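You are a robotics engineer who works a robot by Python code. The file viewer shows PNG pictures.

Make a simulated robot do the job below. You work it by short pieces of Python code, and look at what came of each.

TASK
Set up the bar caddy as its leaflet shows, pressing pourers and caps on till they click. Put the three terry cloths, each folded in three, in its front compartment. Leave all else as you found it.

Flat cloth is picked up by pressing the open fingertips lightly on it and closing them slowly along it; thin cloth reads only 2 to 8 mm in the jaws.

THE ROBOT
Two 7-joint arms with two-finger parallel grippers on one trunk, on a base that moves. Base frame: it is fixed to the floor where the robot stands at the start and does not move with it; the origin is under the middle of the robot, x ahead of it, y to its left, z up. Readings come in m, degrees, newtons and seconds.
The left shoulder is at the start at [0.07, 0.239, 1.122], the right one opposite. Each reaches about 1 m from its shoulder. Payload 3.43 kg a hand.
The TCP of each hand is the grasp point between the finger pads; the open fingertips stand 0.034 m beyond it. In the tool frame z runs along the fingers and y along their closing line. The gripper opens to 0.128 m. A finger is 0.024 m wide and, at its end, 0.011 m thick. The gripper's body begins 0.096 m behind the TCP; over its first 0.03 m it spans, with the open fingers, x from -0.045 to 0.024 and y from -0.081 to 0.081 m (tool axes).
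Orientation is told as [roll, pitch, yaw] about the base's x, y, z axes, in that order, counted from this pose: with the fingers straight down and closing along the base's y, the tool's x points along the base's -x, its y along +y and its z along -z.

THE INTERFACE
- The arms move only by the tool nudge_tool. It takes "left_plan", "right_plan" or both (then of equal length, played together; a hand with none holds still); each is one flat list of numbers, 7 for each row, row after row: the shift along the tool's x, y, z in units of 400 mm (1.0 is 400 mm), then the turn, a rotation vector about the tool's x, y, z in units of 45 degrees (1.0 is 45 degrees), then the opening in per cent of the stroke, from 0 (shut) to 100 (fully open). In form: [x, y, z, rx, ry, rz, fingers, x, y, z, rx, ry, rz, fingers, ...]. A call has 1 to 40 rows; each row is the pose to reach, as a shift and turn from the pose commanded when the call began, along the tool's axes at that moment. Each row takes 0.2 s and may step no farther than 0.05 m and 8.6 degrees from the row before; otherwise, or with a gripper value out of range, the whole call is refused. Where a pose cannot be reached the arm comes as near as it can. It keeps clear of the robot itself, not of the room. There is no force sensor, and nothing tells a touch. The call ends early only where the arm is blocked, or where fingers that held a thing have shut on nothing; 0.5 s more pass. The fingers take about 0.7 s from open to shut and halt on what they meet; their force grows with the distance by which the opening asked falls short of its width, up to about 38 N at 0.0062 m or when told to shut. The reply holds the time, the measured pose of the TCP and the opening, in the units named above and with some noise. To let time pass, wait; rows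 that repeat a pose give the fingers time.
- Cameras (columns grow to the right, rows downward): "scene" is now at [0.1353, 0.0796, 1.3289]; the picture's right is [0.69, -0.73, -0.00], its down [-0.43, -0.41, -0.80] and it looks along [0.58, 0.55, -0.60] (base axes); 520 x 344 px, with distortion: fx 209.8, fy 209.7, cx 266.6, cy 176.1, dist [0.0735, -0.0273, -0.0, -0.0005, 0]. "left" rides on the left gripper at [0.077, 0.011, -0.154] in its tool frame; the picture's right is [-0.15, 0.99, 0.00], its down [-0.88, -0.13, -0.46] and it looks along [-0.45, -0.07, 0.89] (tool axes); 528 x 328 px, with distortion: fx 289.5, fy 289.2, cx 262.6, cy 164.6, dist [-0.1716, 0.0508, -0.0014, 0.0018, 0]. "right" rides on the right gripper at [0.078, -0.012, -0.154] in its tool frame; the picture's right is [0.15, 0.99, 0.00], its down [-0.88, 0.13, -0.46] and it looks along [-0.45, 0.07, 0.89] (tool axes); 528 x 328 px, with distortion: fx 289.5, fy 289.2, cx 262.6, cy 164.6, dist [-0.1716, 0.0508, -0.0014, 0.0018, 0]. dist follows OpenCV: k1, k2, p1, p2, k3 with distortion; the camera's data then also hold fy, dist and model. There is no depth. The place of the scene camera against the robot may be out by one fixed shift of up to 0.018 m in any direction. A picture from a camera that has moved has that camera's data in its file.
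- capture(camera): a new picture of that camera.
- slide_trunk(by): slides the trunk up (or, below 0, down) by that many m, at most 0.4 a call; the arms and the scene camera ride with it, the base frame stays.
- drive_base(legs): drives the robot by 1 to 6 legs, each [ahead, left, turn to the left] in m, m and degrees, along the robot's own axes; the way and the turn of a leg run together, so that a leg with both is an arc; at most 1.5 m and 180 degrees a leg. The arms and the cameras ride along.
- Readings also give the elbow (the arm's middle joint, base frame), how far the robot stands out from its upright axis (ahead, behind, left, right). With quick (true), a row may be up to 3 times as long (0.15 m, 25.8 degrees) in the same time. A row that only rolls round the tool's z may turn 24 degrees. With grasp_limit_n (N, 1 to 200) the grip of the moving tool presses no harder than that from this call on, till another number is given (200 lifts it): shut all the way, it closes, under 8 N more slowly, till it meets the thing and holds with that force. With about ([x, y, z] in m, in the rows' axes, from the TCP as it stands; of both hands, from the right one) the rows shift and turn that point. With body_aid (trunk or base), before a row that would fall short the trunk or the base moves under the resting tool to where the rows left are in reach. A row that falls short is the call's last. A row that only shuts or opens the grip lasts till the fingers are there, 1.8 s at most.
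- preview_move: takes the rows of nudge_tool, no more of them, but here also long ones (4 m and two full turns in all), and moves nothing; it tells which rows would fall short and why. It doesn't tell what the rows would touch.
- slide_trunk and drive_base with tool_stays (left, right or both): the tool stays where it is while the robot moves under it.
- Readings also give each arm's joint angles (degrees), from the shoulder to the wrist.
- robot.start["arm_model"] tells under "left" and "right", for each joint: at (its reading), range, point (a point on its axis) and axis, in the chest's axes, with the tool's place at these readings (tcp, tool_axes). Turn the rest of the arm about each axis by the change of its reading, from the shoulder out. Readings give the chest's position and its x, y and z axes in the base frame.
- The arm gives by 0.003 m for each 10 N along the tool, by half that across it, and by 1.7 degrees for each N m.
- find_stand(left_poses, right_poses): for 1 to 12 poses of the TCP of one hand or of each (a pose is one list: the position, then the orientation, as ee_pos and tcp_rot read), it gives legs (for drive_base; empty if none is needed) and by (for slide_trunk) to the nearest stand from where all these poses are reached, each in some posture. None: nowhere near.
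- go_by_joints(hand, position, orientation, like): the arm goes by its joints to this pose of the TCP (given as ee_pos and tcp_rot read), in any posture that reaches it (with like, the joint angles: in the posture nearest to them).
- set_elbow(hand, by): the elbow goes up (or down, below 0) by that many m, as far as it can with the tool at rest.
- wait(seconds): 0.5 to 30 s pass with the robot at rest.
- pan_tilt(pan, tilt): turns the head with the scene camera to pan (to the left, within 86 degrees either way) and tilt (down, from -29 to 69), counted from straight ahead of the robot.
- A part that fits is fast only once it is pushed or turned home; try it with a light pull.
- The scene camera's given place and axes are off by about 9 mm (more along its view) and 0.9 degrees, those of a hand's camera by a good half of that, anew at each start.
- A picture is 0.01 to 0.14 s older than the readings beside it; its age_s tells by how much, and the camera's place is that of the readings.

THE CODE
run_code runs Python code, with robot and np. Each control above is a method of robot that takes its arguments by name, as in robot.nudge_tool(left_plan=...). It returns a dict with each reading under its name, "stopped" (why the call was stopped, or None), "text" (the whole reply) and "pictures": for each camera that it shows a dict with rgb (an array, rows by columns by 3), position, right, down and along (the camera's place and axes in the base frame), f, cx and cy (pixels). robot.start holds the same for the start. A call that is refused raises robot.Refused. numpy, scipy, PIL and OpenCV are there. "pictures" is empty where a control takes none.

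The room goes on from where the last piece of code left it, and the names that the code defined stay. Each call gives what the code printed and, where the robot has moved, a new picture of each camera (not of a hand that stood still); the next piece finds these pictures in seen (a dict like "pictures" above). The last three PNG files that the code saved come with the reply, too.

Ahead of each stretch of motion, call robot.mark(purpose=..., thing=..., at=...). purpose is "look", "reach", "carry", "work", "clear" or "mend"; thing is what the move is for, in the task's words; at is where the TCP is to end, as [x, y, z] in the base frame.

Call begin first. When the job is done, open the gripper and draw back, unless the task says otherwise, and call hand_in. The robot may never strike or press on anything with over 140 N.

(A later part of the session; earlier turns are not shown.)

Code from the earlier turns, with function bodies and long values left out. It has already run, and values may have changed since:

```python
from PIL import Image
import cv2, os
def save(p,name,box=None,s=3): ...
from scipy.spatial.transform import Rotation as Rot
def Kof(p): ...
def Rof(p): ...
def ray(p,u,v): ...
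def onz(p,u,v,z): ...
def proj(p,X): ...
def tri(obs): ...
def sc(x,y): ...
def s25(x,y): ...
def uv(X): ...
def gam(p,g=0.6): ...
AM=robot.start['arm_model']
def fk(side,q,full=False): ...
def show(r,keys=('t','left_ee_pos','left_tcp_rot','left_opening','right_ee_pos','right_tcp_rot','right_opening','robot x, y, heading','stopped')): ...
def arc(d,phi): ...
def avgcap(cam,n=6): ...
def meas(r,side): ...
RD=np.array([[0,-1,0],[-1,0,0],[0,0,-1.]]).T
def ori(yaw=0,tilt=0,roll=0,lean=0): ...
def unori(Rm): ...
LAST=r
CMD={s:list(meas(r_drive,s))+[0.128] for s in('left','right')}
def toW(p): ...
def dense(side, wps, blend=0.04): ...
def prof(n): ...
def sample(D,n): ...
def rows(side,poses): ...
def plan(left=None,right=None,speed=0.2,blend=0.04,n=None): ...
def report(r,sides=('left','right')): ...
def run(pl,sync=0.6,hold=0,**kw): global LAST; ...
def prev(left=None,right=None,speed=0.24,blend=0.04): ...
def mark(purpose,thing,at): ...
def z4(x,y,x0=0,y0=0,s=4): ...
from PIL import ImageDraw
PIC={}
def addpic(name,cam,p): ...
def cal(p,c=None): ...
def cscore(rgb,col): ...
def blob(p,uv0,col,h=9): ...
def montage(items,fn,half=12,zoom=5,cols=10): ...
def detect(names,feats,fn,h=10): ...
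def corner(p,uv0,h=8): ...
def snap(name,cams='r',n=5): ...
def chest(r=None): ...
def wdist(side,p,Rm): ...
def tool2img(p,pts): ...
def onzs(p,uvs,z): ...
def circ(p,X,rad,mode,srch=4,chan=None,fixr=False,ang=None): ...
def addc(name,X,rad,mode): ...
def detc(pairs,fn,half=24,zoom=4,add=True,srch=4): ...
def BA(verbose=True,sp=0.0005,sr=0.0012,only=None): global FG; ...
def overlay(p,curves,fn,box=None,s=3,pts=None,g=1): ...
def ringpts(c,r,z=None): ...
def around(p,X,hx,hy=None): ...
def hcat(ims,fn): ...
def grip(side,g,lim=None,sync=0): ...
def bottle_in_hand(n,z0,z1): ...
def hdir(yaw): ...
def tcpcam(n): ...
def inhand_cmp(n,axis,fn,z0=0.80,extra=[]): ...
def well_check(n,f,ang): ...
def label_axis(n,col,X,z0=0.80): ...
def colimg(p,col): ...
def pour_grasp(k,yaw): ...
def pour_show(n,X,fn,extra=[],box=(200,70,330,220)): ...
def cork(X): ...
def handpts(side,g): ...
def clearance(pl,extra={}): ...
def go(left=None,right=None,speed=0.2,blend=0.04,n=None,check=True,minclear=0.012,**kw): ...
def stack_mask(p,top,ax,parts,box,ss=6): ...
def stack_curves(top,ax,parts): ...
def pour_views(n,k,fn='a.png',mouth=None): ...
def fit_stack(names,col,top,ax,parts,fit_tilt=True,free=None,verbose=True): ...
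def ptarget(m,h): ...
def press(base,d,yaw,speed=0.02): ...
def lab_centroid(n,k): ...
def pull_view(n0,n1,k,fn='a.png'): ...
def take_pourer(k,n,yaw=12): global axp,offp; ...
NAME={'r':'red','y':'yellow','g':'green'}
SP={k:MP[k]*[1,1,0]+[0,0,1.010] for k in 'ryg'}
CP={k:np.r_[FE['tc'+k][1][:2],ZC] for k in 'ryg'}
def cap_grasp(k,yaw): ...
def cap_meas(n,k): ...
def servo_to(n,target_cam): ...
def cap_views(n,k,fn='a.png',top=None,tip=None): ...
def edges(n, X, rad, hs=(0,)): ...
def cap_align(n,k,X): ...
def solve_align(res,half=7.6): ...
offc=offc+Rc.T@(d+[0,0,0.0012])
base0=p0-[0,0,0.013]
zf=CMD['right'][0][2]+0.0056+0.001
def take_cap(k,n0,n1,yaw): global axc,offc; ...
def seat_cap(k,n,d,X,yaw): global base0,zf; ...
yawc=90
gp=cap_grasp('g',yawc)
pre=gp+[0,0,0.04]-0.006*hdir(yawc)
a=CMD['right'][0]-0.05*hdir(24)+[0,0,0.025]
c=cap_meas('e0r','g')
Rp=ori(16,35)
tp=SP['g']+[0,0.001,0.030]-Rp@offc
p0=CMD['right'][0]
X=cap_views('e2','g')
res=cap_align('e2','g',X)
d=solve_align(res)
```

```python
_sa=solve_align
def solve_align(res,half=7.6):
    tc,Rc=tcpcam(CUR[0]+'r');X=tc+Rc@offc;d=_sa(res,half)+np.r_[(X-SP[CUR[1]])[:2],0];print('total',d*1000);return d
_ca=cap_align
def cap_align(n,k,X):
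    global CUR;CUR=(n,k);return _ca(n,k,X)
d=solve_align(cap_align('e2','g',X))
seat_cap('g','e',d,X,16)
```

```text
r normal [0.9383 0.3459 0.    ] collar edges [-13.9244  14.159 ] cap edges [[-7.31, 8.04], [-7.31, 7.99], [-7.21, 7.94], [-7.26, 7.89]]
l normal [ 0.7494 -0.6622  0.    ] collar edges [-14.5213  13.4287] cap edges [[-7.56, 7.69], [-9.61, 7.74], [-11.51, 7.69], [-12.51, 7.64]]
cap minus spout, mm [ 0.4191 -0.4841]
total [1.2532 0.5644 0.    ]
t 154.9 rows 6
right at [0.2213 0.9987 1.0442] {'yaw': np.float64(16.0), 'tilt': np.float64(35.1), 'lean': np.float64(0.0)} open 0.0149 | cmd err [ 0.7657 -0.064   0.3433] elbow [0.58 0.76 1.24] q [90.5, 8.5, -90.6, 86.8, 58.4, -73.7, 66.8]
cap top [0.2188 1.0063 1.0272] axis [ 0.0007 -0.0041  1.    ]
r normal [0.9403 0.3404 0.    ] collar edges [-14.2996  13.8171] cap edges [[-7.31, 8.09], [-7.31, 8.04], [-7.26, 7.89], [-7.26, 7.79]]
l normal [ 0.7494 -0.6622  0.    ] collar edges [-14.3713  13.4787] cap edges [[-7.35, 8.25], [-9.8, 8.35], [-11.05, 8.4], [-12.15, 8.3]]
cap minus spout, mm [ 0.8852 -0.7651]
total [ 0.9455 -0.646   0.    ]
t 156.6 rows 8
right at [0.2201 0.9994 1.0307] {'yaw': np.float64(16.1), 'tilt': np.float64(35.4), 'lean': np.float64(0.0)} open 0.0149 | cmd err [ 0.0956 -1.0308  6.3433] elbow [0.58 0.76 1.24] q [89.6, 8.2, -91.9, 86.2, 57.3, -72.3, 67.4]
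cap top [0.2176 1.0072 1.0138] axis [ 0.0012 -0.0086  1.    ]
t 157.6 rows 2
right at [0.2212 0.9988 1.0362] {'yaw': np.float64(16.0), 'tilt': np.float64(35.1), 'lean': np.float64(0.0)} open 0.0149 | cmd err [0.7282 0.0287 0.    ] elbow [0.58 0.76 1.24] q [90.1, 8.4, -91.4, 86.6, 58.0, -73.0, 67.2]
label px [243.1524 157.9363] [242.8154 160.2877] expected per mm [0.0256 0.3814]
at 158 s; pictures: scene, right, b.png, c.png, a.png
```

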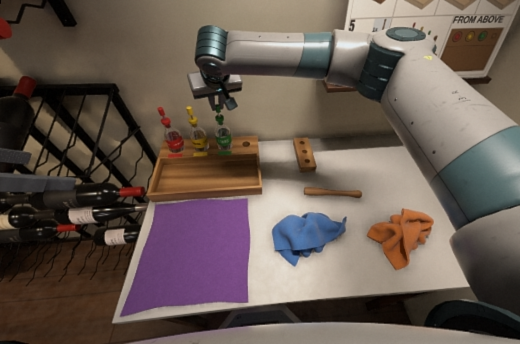

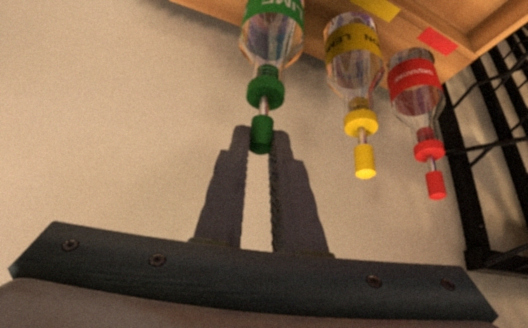

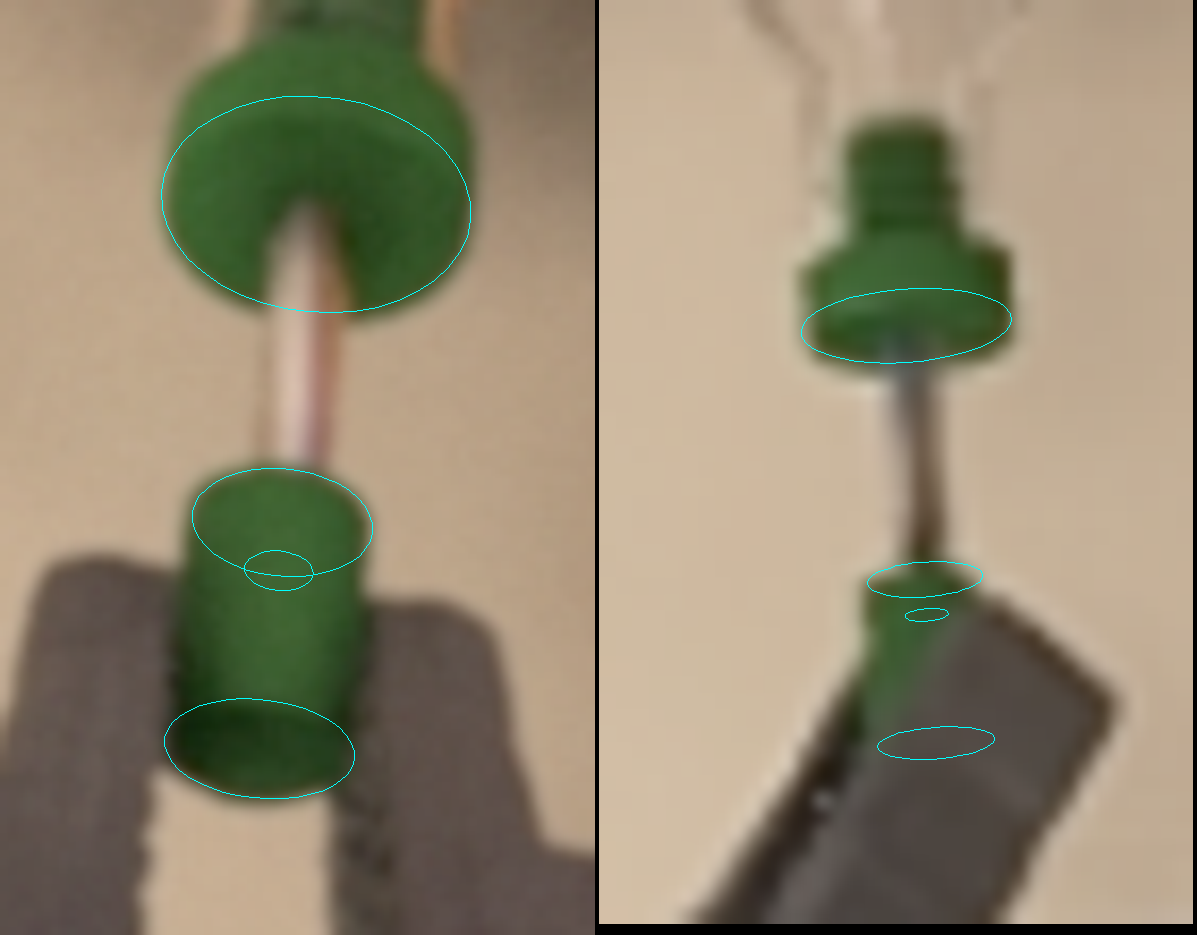

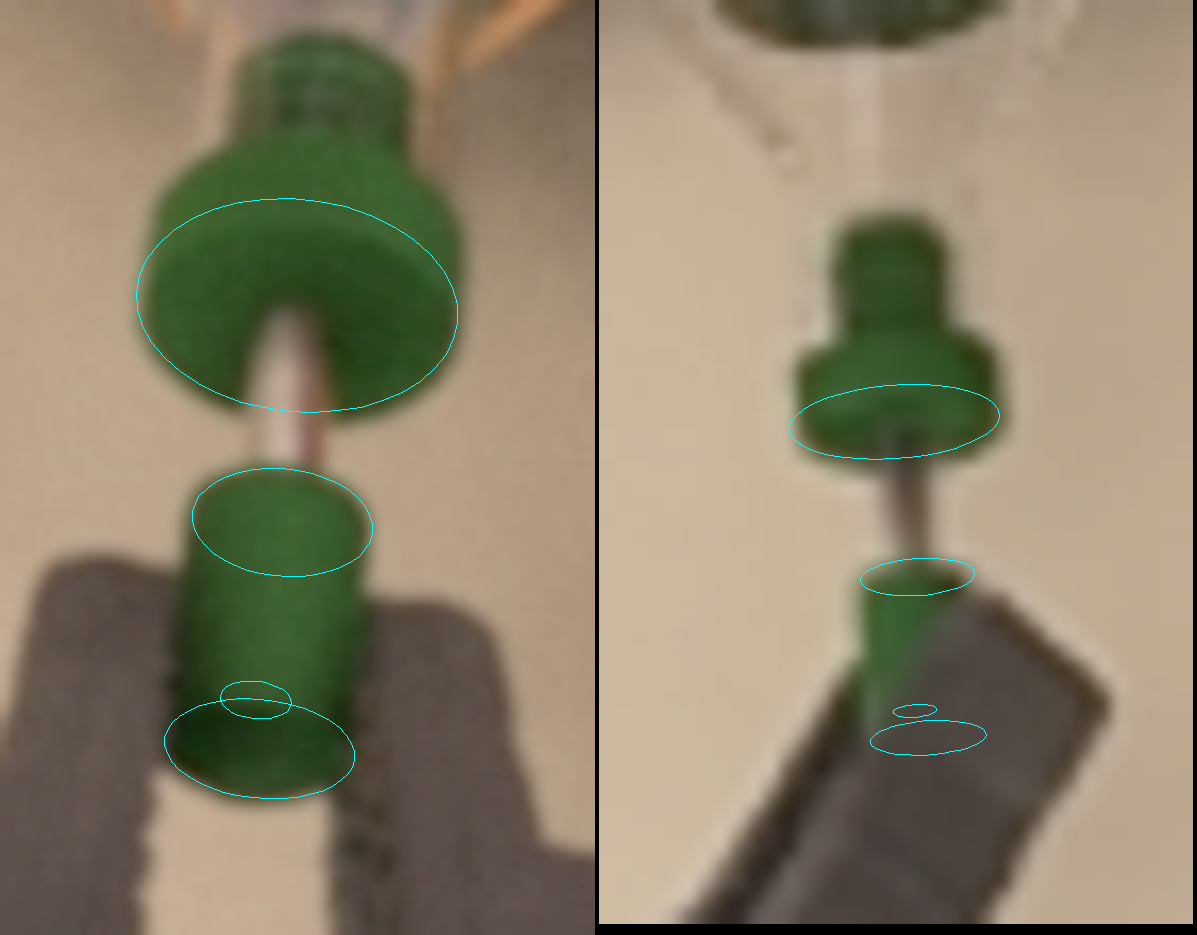

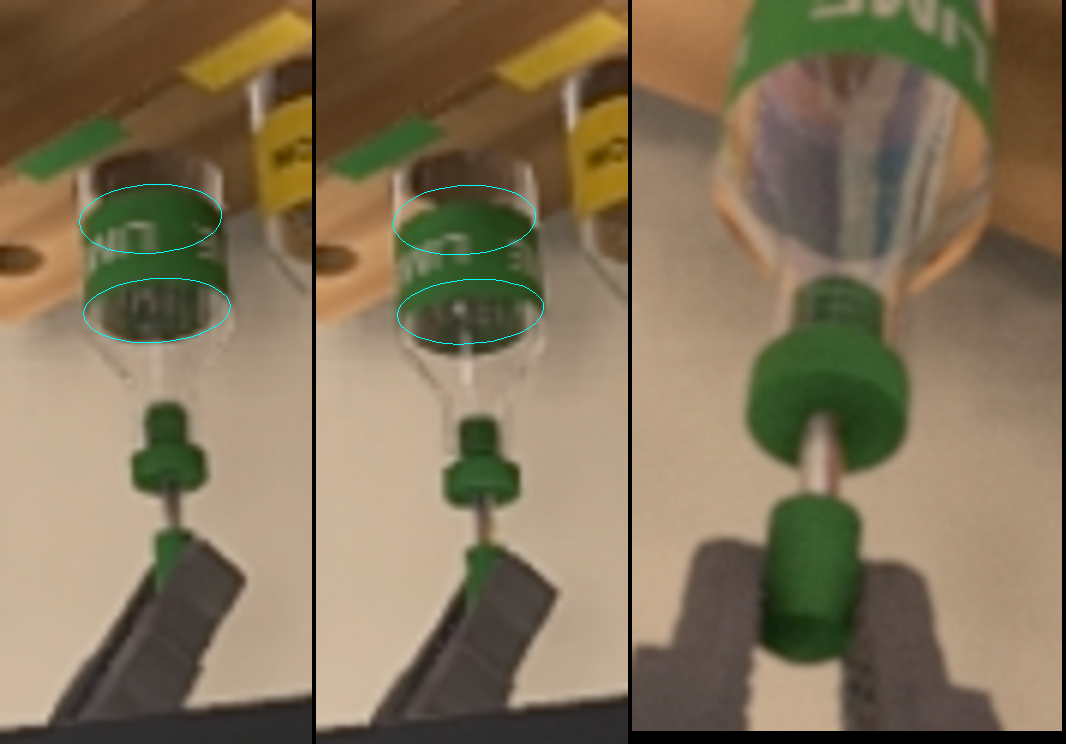

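```python
r=go(right=[((*base0[:2],zf-.0005),)],speed=0.03,sync=0)
mark('clear','green cap',[0.235,0.95,1.06])
r=grip('right',0.04)
snap('e6','s')
def rect(p,u0,u1,v0,v1,z,s=2500,grid=0.05,g=0.8,lab=True):
    if isinstance(p,str): p=cal(p)
    w,h=int((u1-u0)*s),int((v1-v0)*s);uu,vv=np.meshgrid(u0+(np.arange(w)+.5)/s,v1-(np.arange(h)+.5)/s)
    X=np.c_[uu.ravel(),vv.ravel(),np.full(uu.size,z)];c=(X-p['position'])@Rof(p);x=c[:,0]/c[:,2];y=c[:,1]/c[:,2];k1,k2,p1,p2,k3=p['dist'];r2=x*x+y*y;f=1+k1*r2+k2*r2*r2
    xd=x*f+2*p1*x*y+p2*(r2+2*x*x);yd=y*f+p1*(r2+2*y*y)+2*p2*x*y;mx=xd*p['f']+p['cx'];my_=yd*p['fy']+p['cy'];mx[(c[:,2]<0.02)|(r2>3)]=-99
    im=Image.fromarray(cv2.remap(gam(p,g),mx.reshape(h,w).astype(np.float32),my_.reshape(h,w).astype(np.float32),cv2.INTER_CUBIC));d=ImageDraw.Draw(im)
    if grid:
        for u in np.arange(np.ceil(u0/grid),u1/grid)*grid:
            for v in np.arange(np.ceil(v0/grid),v1/grid)*grid:
                x,y=(u-u0)*s,(v1-v)*s;d.line([x-4,y,x+4,y],fill='cyan');d.line([x,y-4,x,y+4],fill='cyan')
            d.text(((u-u0)*s-10,h-12),'%.2f'%u,fill='white',stroke_width=1,stroke_fill='black')
        for v in np.arange(np.ceil(v0/grid),v1/grid)*grid: d.text((1,(v1-v)*s-6),'%.2f'%v,fill='white',stroke_width=1,stroke_fill='black')
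    return im
def vcat(ims,fn):
    im=Image.new('RGB',(max(i.width for i in ims),sum(i.height+4 for i in ims)));y=0
    for i in ims: im.paste(i,(0,y));y+=i.height+4
    im.save(fn)
vcat([rect(n,.46,.70,.75,.83,.8135,4000,.02) for n in('Cr','e6s','Mr')],'a.png')
```

```text
t 158.4 rows 2
right at [0.2204 0.9994 1.0308] {'yaw': np.float64(16.04), 'tilt': np.float64(35.1), 'lean': np.float64(-0.08)} open 0.0149 | cmd err [-0.1653  0.6384  0.6   ] elbow [0.58 0.76 1.24] q [89.6, 8.3, -91.6, 86.5, 57.5, -72.8, 67.3]
t 158.9 rows 1
right at [0.2211 0.9993 1.0308] {'yaw': np.float64(16.04), 'tilt': np.float64(35.0), 'lean': np.float64(-0.08)} open 0.0398 | cmd err [0.5409 0.4923 0.6   ] elbow [0.58 0.76 1.24] q [89.6, 8.4, -91.6, 86.5, 57.6, -72.8, 67.2]
at 159 s; pictures: scene, right, a.png
```

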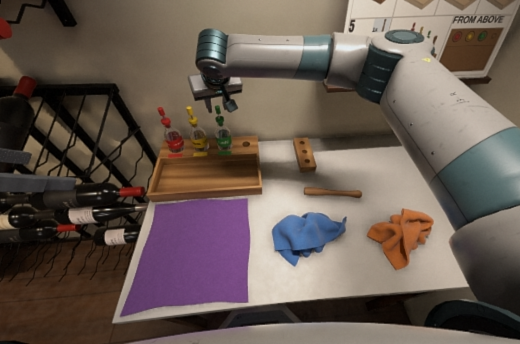

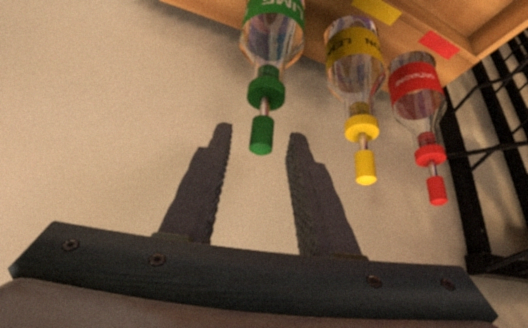

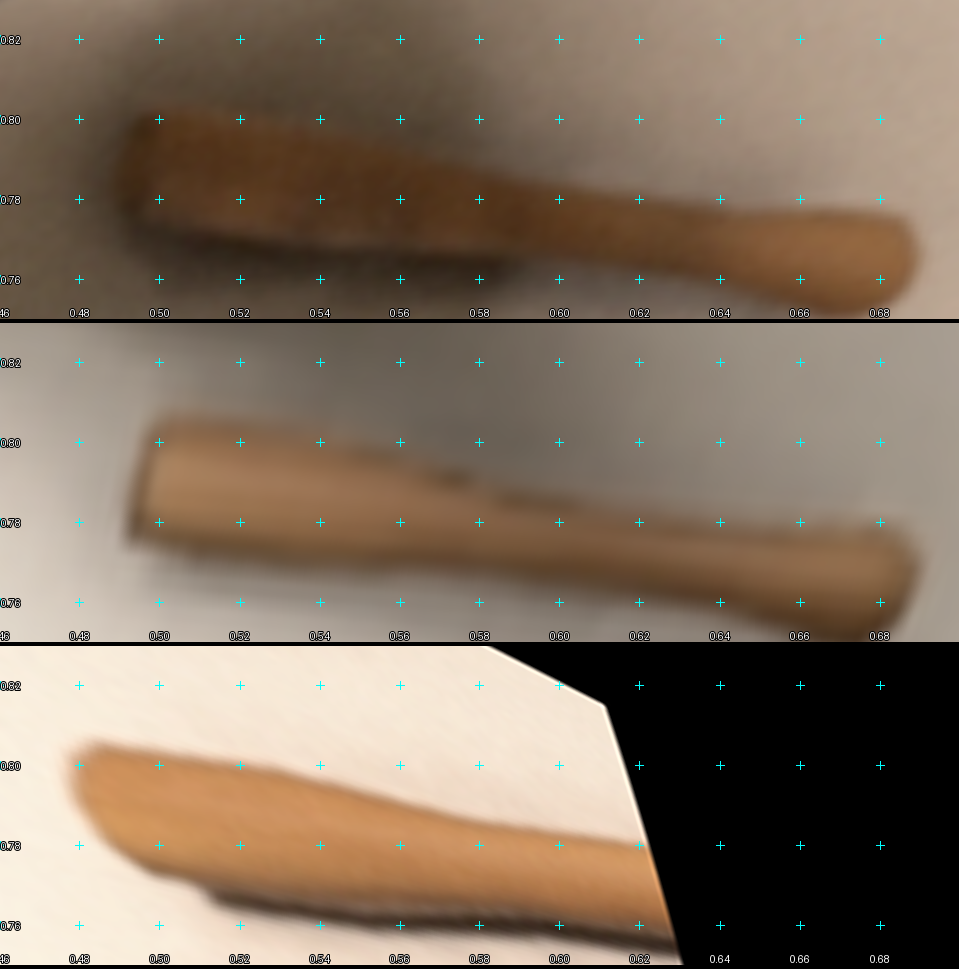

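```python
Hd=np.array([0.496,0.789,0.8145]);Kn=np.array([0.689,0.764,0.8125]);am=(Hd-Kn)/np.linalg.norm(Hd-Kn);yawm=np.degrees(np.arctan2(-am[0],am[1]));print(yawm)
gpt=Hd-0.11*am;gp=np.r_[gpt[:2],0.8375]-0.0145*hdir(yawm);pre=gp+[0,0,0.06];Rm_=ori(yawm,40)
a=CMD['right'][0]-0.05*hdir(16)+[0,0,0.02]
mark('reach','muddler',pre)
r=go(right=[(a,),((0.45,0.82,0.99),ori(55,38)),(pre+[-0.01,0,0.02],Rm_),(pre,None,0.042)],speed=0.24,blend=0.06)
snap('f0','rs')
MUD=[(.0135,0,.0135,.045),(.0135,.045,.0082,.09),(.0082,.09,.008,.135),(.008,.135,.012,.18),(.012,.18,.009,.192)]
overlay(cal('f0r'),stack_curves(Hd,am,MUD),'a.png',(150,0,380,240),4,g=.8)
```

```text
82.61936364115917
t 163.0 rows 14
right at [0.6198 0.7721 0.8984] {'yaw': np.float64(82.66), 'tilt': np.float64(40.1), 'lean': np.float64(0.08)} open 0.0428 | cmd err [ 0.3342 -0.906   0.9   ] elbow [0.95 0.49 1.2 ] q [76.1, 72.1, -98.8, 109.9, 115.5, -45.9, -63.4]
at 163 s; pictures: scene, right, a.png
```

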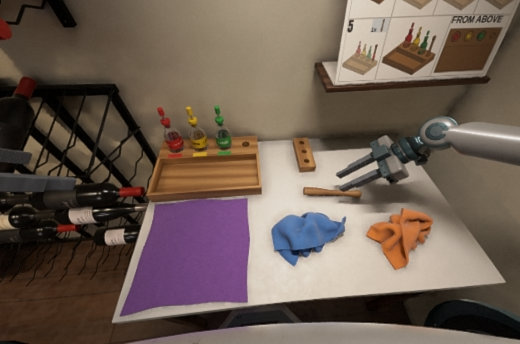

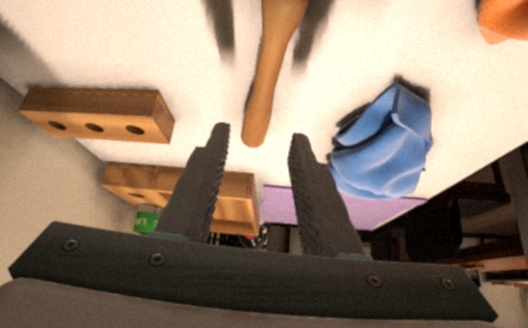

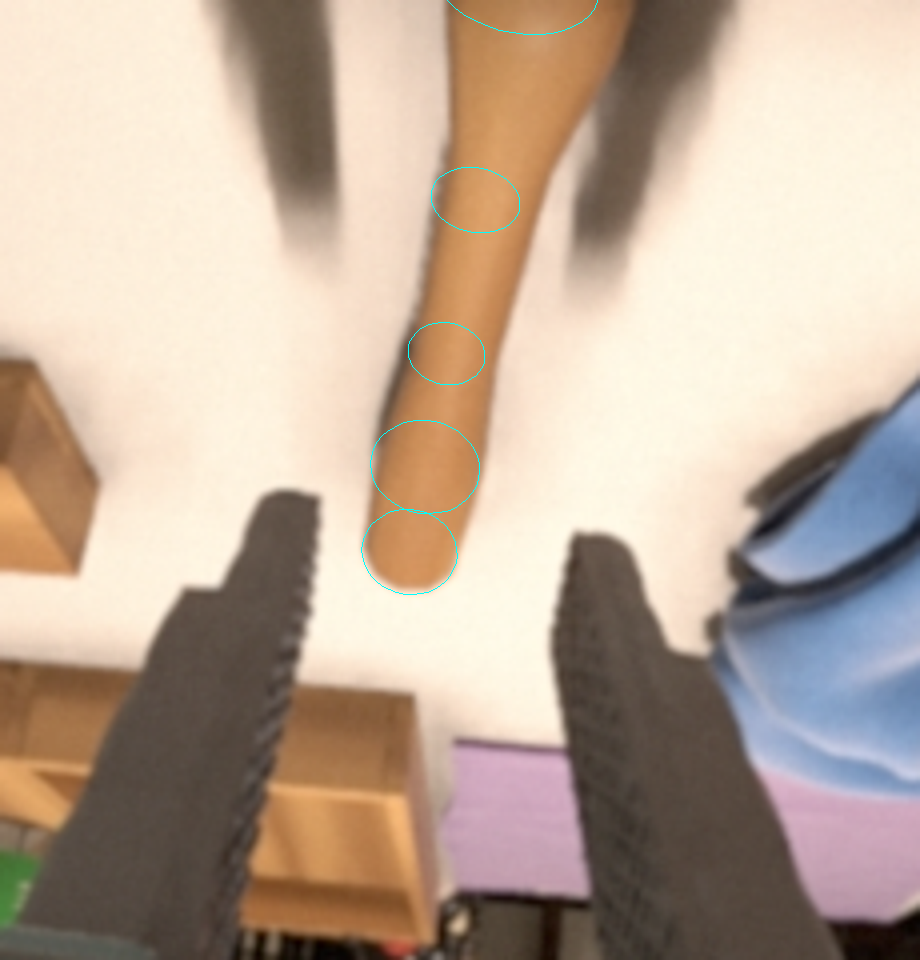

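```python
Hd=np.array([0.4975,0.7878,0.8145]);Kn=np.array([0.689,0.7603,0.8128]);am=(Hd-Kn)/np.linalg.norm(Hd-Kn);yawm=np.degrees(np.arctan2(-am[0],am[1]));print(yawm)
gpt=Hd-0.113*am;gpc=np.r_[gpt[:2],0.8378]-0.0145*hdir(yawm);gp=servo_to('f0r',gpc);Rm_=ori(yawm,40)
for yw in(190,200,175):
    Rpl=ori(yw,-50);print(yw)
    prev(right=[(gp,Rm_),(gp+[-0.01,0,0.10],),((0.38,0.88,1.02),Rpl),((0.304,0.985,0.99),),((0.304,0.985,0.935),)])
mark('reach','muddler',gp)
r=go(right=[(gp+[0,0,0.03],Rm_,0.036),(gp,)],speed=0.1,sync=0.3)
snap('f1','r');print(tcpcam('f1r')[0],gpc)
MUD=[(.0135,0,.0135,.045),(.0135,.045,.0087,.09),(.0087,.09,.0087,.135),(.0087,.135,.012,.175)]
overlay(cal('f1r'),stack_curves(Hd,am,MUD),'a.png',(150,0,380,240),4,g=.8)
```

```text
81.82801477354309
190
every row is in reach
200
every row is in reach
175
every row is in reach
t 164.5 rows 6
right at [0.6224 0.7719 0.8374] {'yaw': np.float64(81.86), 'tilt': np.float64(40.1), 'lean': np.float64(0.31)} open 0.0363 | cmd err [-0.742  -0.087   0.0703] elbow [0.94 0.5  1.18] q [71.1, 69.4, -101.6, 105.4, 116.7, -40.1, -69.1]
[0.6229 0.7698 0.8375] [0.6237 0.7697 0.8378]
at 164 s; pictures: scene, right, a.png
```

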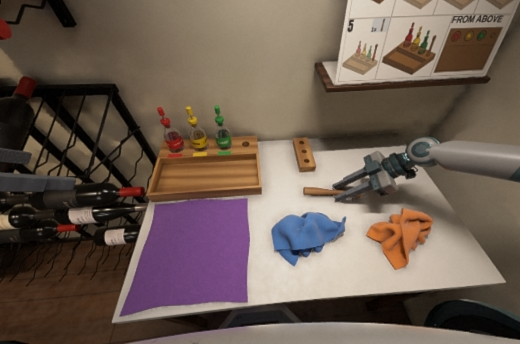

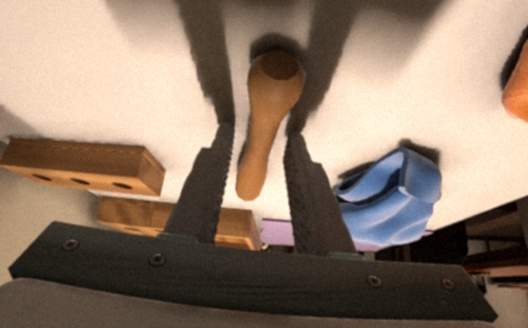

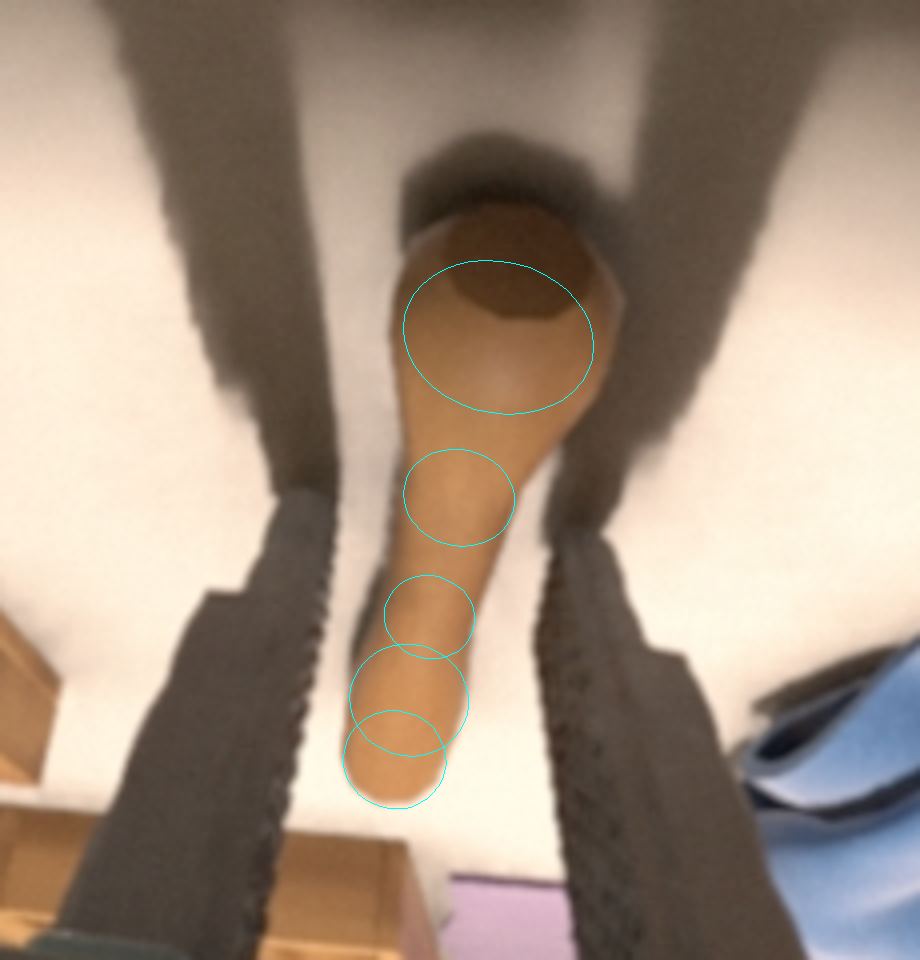

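```python
Hd[2]=0.8138;Kn[2]=0.8135;am=(Hd-Kn)/np.linalg.norm(Hd-Kn)
tc,Rc=tcpcam('f1r');offm=Rc.T@(Hd+0.001*-am-tc);axm=Rc.T@(-am);print(offm,axm);offm[1]=0;axm[1]=0;axm/=np.linalg.norm(axm)
r=grip('right',0,200);assert 0.014<r['right_opening']<0.02
tl=np.degrees(np.arcsin(abs(axm[0])));print(tl)
Rpl=ori(190,-tl);print(Rpl@axm)
wm=np.array([0.3002,1.0078,0.8451]);tp=wm+[0,0,0.012]-Rpl@offm;print(tp)
p0=CMD['right'][0]
wp=[(p0+[-0.01,0,0.10],),((0.40,0.88,1.02),Rpl),(tp+[0.005,-0.01,0.025],),(tp,)]
pl=plan(right=wp,speed=0.22);print(np.array([p+R_@offm for p,R_,g in pl['right']]).round(3)[::2])
mark('carry','muddler',tp)
r=go(right=wp,speed=0.22)
snap('f2','rls',6)
def mud_views(n,fn='a.png'):
    tc,Rc=tcpcam(n+'r');H=tc+Rc@offm;ax=Rc@axm;print('head',H,'axis',ax)
    cv=stack_curves(H,-ax,[(.013,0,.013,.045),(.0087,.09,.0087,.135),(.013,.175,.013,.185)])+[ringpts(wm,.015)]
    hcat([overlay(cal(n+'r'),cv,None,(215,130,295,240),8,g=.7),overlay(cal(n+'l'),cv,None,around(cal(n+'l'),H+[0,0,.08],28,55),8,g=.7)],fn);return H,ax
H,ax=mud_views('f2')
```

```text
[-0.0809 -0.0003  0.099 ] [ 0.7662  0.0008 -0.6426]
t 165.0 rows 1
right at [0.6222 0.7717 0.8374] {'yaw': np.float64(81.87), 'tilt': np.float64(40.1), 'lean': np.float64(-0.15)} open 0.0177 | cmd err [-0.6674 -0.2285  0.0492] elbow [0.94 0.5  1.18] q [71.0, 69.6, -101.6, 105.7, 116.3, -39.6, -69.1]
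50.01064615470071
[-0.  0.  1.]
[0.3044 0.9842 0.9827]
[[0.498 0.79  0.822]
 [0.492 0.79  0.88 ]
 [0.474 0.787 0.91 ]
 [0.456 0.786 0.902]
 [0.441 0.789 0.894]
 [0.431 0.796 0.886]
 [0.423 0.809 0.88 ]
 [0.417 0.826 0.878]
 [0.412 0.849 0.879]
 [0.405 0.875 0.885]
 [0.39  0.911 0.892]
 [0.333 0.969 0.886]
 [0.302 1.005 0.865]]
t 171.4 rows 26
right at [0.3045 0.985  0.9824] {'yaw': np.float64(-169.98), 'tilt': np.float64(-50.2), 'lean': np.float64(0.06)} open 0.0177 | cmd err [ 0.1359  0.7416 -0.2996] elbow [0.65 0.75 1.26] q [94.6, 16.9, -112.5, 104.4, 34.2, -66.3, -80.9]
head [0.3029 1.0083 0.8568] axis [-0.0015 -0.0025  1.    ]
at 171 s; pictures: scene, right, a.png
```

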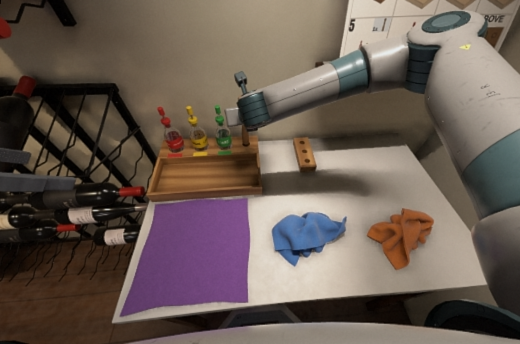

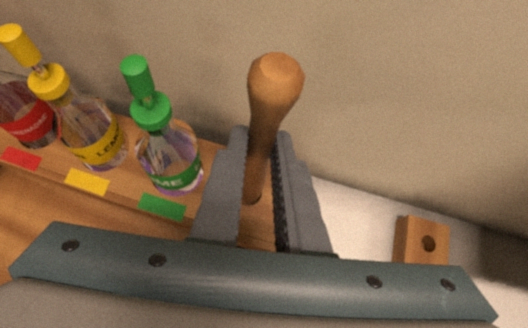

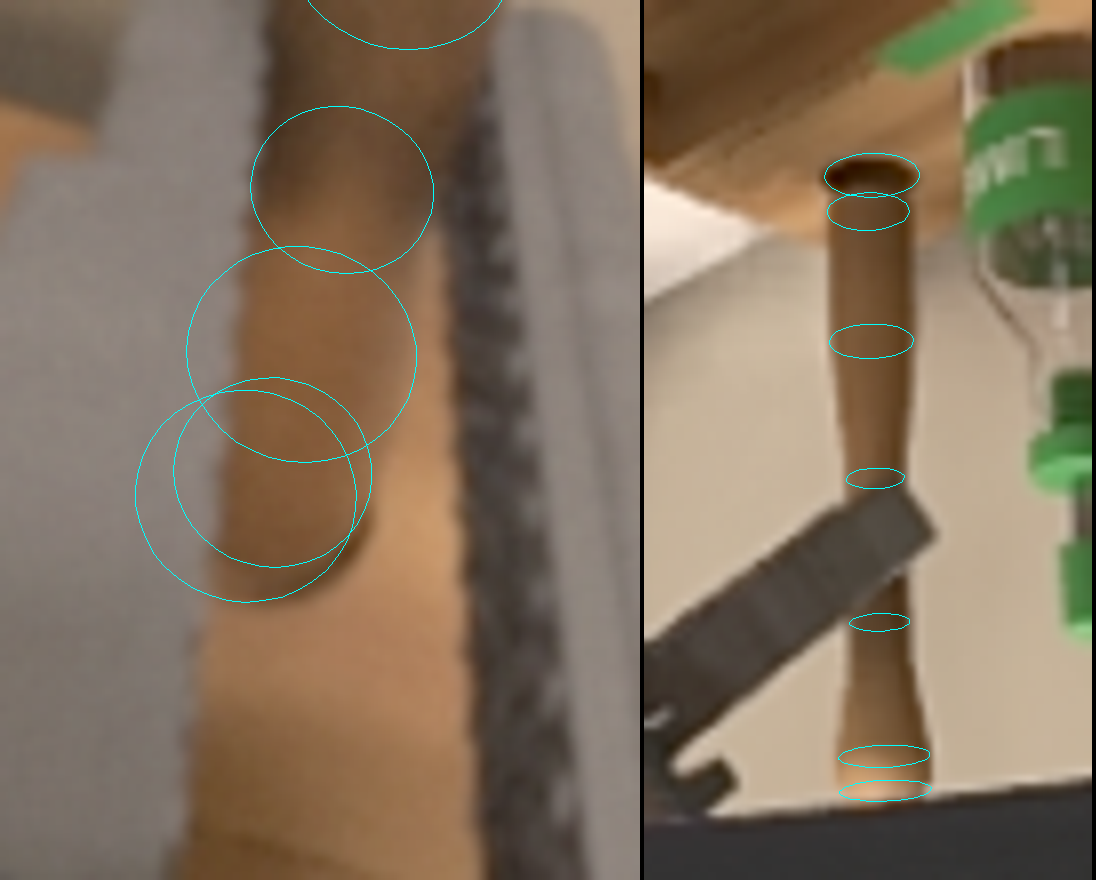

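```python
p0=CMD['right'][0]+[-0.0007,-0.0001,0]
mark('carry','muddler',p0-[0,0,0.046])
r=go(right=[(p0-[0,0,0.004],),(p0-[0,0,0.022],)],speed=0.035,blend=0.002,sync=0)
snap('f3','rl',5);H,ax=mud_views('f3')
ims=[overlay(cal(n),[ringpts(wm,.015)]+[ringpts(wm,.015,z)[a:b] for z in (.805,.815,.825)],None,around(cal(n),wm,26),9,g=.7) for n,a,b in(('Or',5,18),('Cr',5,16))];hcat(ims,'b.png')
```

```text
t 172.9 rows 6
right at [0.3044 0.9849 0.9606] {'yaw': np.float64(-169.98), 'tilt': np.float64(-50.2), 'lean': np.float64(0.06)} open 0.0177 | cmd err [0.6616 0.3592 0.0802] elbow [0.65 0.75 1.25] q [92.7, 16.4, -113.7, 103.4, 31.9, -65.8, -79.6]
head [0.3028 1.0083 0.8349] axis [-0.0014 -0.0026  1.    ]
at 173 s; pictures: scene, right, a.png, b.png
```

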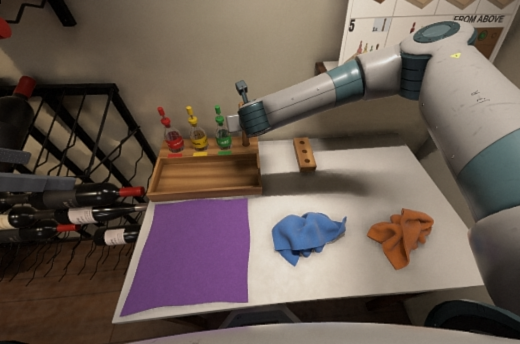

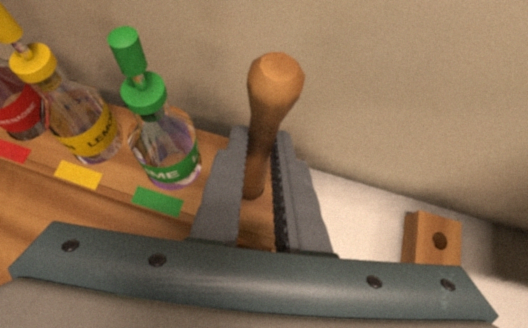

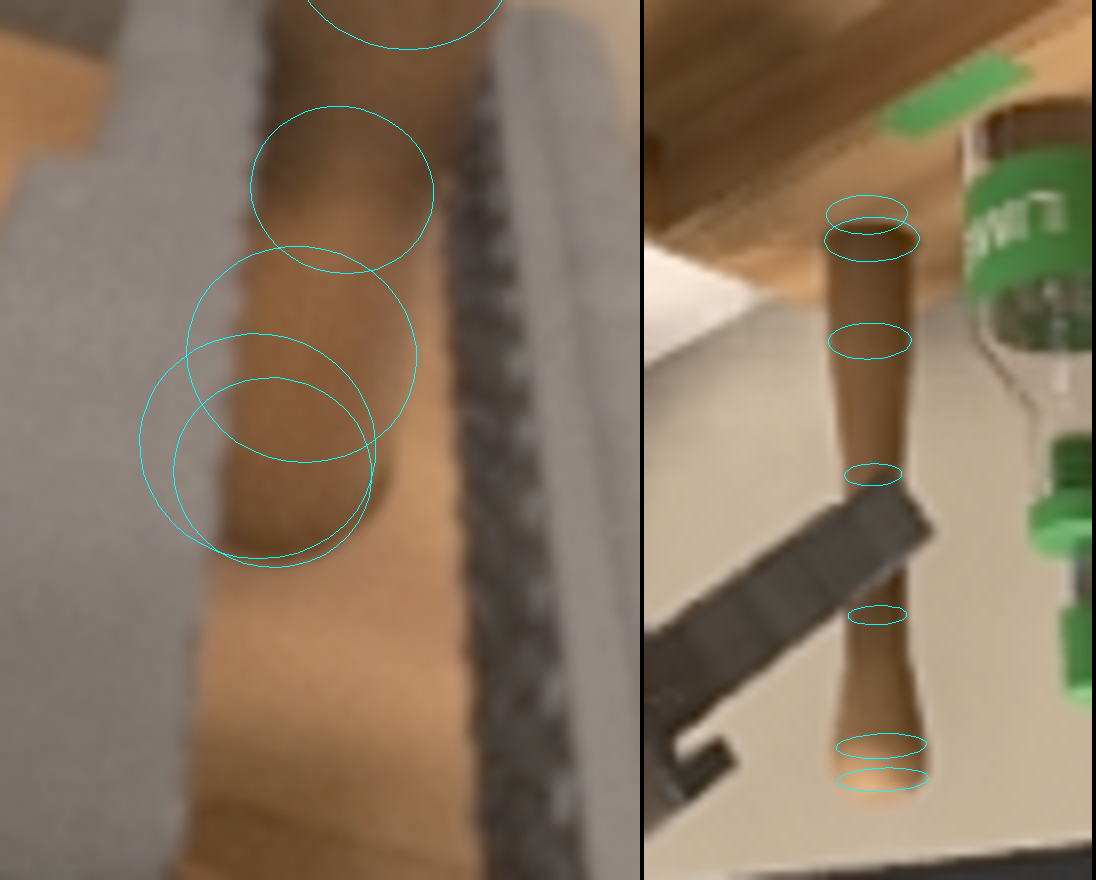

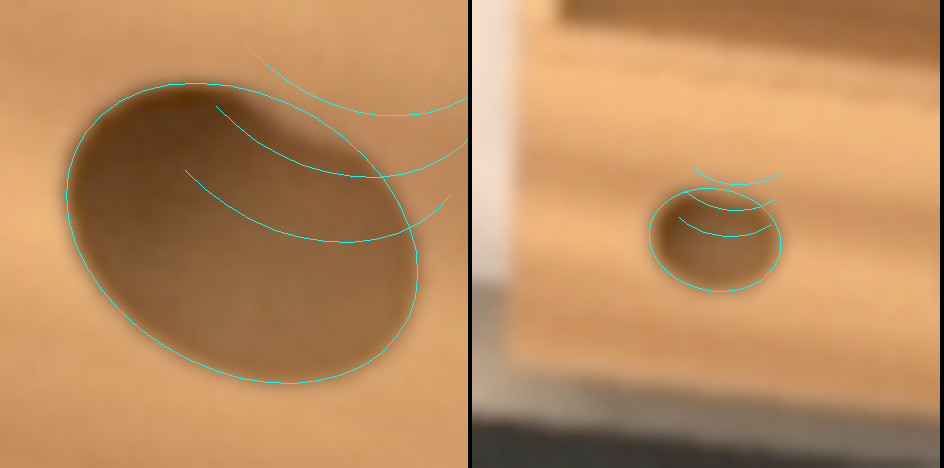

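```python
p0=CMD['right'][0]-[0,0,0.025]
r=go(right=[(p0,)],speed=0.04,sync=0)
mark('clear','muddler',p0+[0.015,-0.08,0.07])
r=grip('right',0.05)
snap('g0','rls',5)
hcat([rect('g0s',-.08,.40,.44,1.08,.803,1400),rect('Cr',-.08,.40,.44,1.08,.845,1400)],'a.png')
```

```text
t 174.3 rows 6
right at [0.3042 0.9842 0.9392] {'yaw': np.float64(-170.03), 'tilt': np.float64(-50.3), 'lean': np.float64(0.19)} open 0.0177 | cmd err [ 0.4228 -0.3844  3.6802] elbow [0.64 0.75 1.23] q [90.5, 15.9, -114.4, 102.2, 29.4, -65.4, -78.8]
t 175.0 rows 1
right at [0.3043 0.9842 0.9359] {'yaw': np.float64(-170.01), 'tilt': np.float64(-50.0), 'lean': np.float64(0.26)} open 0.0496 | cmd err [ 0.553  -0.4397  0.3802] elbow [0.64 0.75 1.23] q [90.3, 15.9, -114.5, 102.0, 29.6, -65.3, -78.9]
at 175 s; pictures: scene, right, a.png
```

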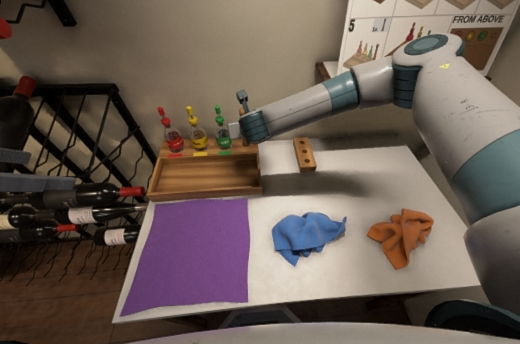

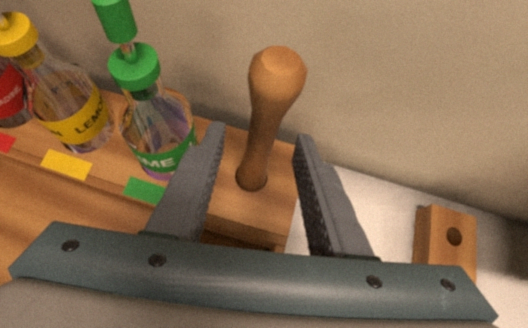

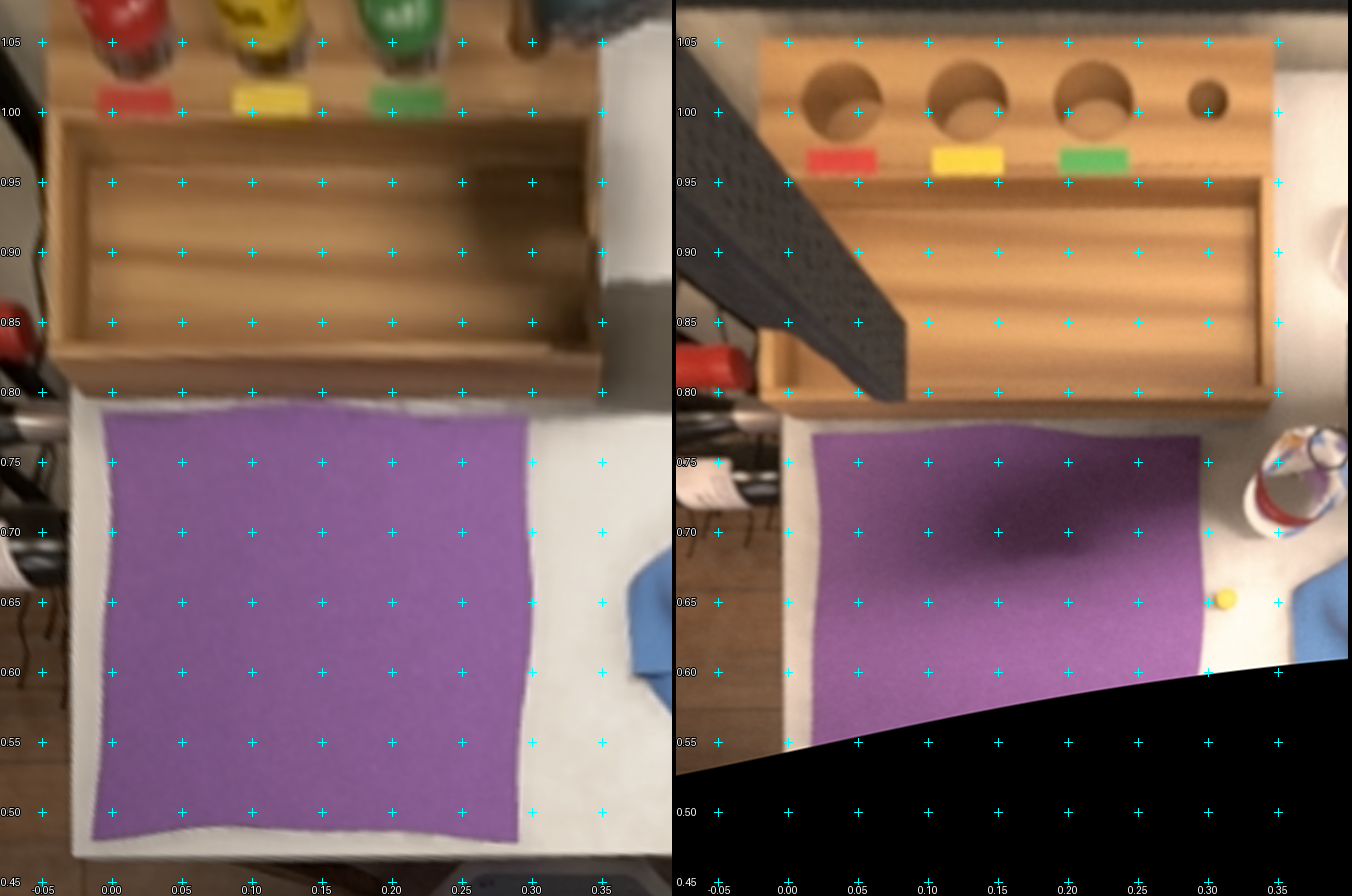

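```python
print('rail end',tri([(cal('g0l'),300,80),(cal('Ul'),305,97),(cal('Cl'),229,195)]))
print('foil tip',tri([(cal('g0l'),284,36),(cal('Ul'),288,61),(cal('Cl'),227,182),(cal('g0s'),145,191)]))
print('upper foil tips',tri([(cal('Bs'),143,77),(cal('A4'),*s25(732,192)),(cal('Cs'),76,103)]),tri([(cal('Bs'),143,34),(cal('A4'),*s25(737,90)),(cal('Cs'),56,42)]))
hcat([overlay(cal('Cs'),[],None,(0,0,190,260),3,g=.6),overlay(cal('Bs'),[],None,(0,0,230,260),3,g=.6)],'a.png')
save(PIC['g0l'],'b.png',None,2.2)
```

```text
rail end (array([-0.0804,  0.7602,  0.9919]), [0.0009, 0.0025, 0.0033])
foil tip (array([-0.0396,  0.8272,  0.8245]), [0.0021, 0.0002, 0.0015, 0.0015])
upper foil tips (array([-0.006 ,  0.747 ,  1.3373]), [0.0265, 0.052, 0.0329]) (array([-0.0009,  0.7684,  1.4202]), [0.0316, 0.0627, 0.0325])
at 175 s; pictures: a.png, b.png
```

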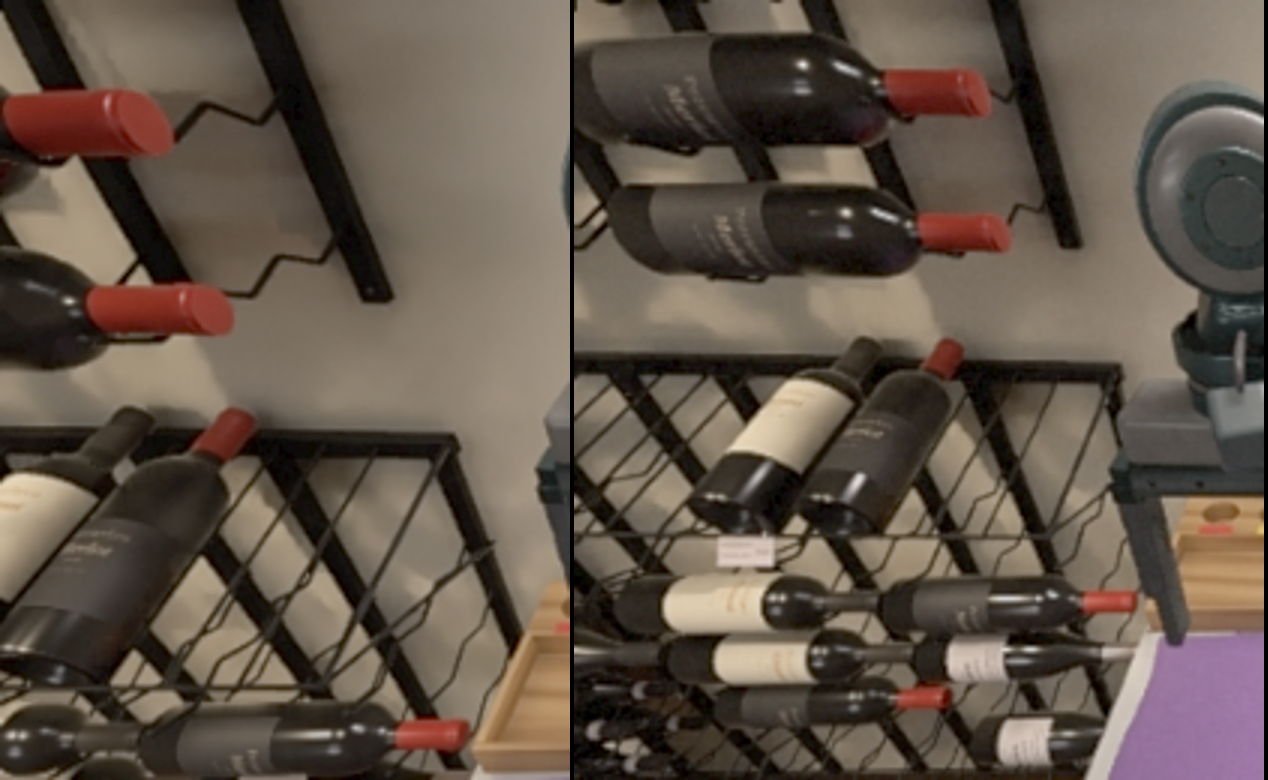

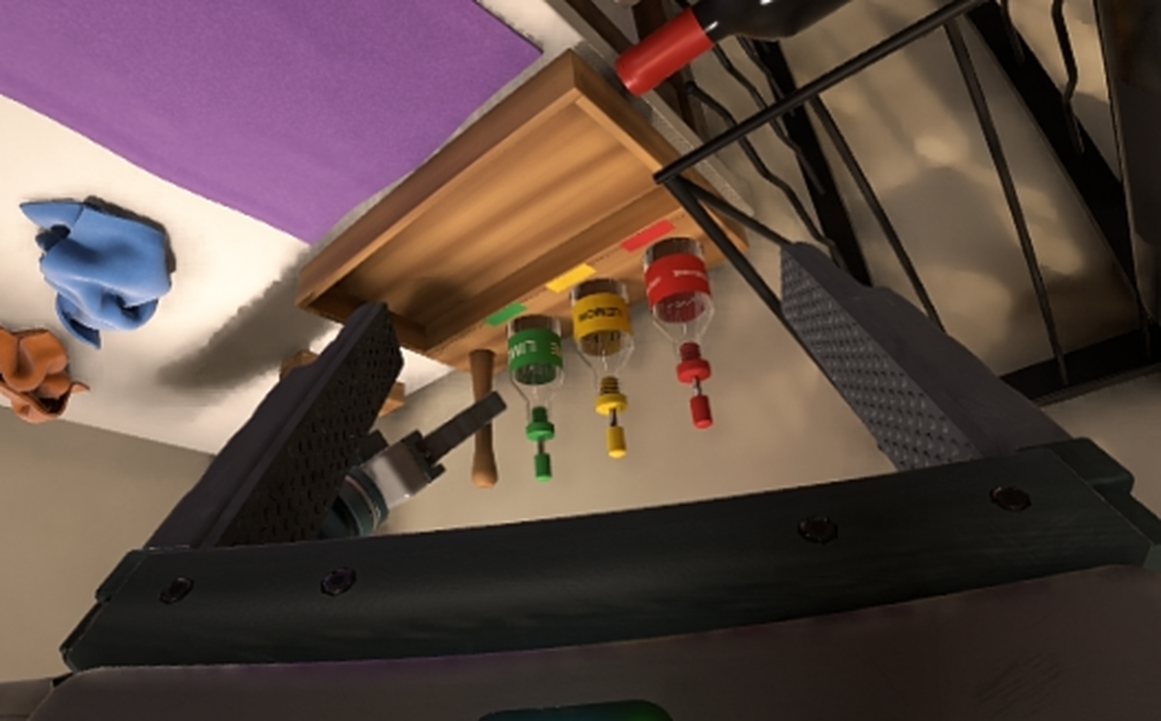

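```python
print(tri([(cal('Bs'),141,77.5),(cal('Cs'),71,103)]),tri([(cal('Bs'),134,31),(cal('Cs'),48,41),(cal('A4'),*s25(732,192))]))
def ik(side,p,Rm,q0,c,A,it=60):
    q=np.array(q0,float);lim=np.array(AM[side]['range'])
    for i in range(it):
        T,Ra,pts,ax=fk(side,q,True);e=np.r_[A.T@(p-c)-T,0.3*Rot.from_matrix(A.T@Rm@Ra.T).as_rotvec()]
        if np.linalg.norm(e)<2e-4: break
        J=np.vstack([np.cross(ax,T-pts).T,0.3*ax.T]);dq=np.degrees(J.T@np.linalg.solve(J@J.T+1e-3*np.eye(6),e));dq*=min(1,10/np.abs(dq).max());q=np.clip(q+dq,lim[:,0],lim[:,1])
    return q,np.linalg.norm(e),c+fk(side,q,True)[2]@A.T
print(chest())
def wd(side,p,Rm,ub,vb,zc=1.2405):
    sh=np.array([ub+(0.2416 if side=='right' else -0.2372),vb+0.069,zc]);return round(float(np.linalg.norm(np.array(p)-0.236*Rm[:,2]-sh)),3)
for ub,vb,zc in((.2,.12,1.24),(.22,.13,1.24),(.2,.15,1.28)):
    print(ub,vb,zc,[ (wd('left',(0.02,v,z),RD,ub,vb,zc),wd('right',(0.27,v,z),RD,ub,vb,zc)) for v,z in((.495,.835),(.495,.92),(.58,.95),(.765,.835),(.878,.845),(.878,.93))])
```

```text
(array([-0.0663,  0.8414,  1.2849]), [0.0002, 0.0002]) (array([-0.0374,  0.8306,  1.3897]), [0.001, 0.0007, 0.001])
(array([0.3079, 0.2685, 1.2389]), array([[ 0.0061, -1.    , -0.0017],
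       [ 1.    ,  0.0061,  0.0028],
       [-0.0027, -0.0017,  1.    ]]))
0.2 0.12 1.24 [(0.354, 0.389), (0.322, 0.361), (0.399, 0.43), (0.603, 0.624), (0.709, 0.728), (0.695, 0.714)]
0.22 0.13 1.24 [(0.343, 0.391), (0.31, 0.362), (0.387, 0.43), (0.592, 0.621), (0.698, 0.723), (0.684, 0.709)]
0.2 0.15 1.28 [(0.351, 0.386), (0.308, 0.348), (0.377, 0.411), (0.587, 0.609), (0.691, 0.709), (0.671, 0.69)]
at 175 s; pictures: none, as the robot has not moved
```

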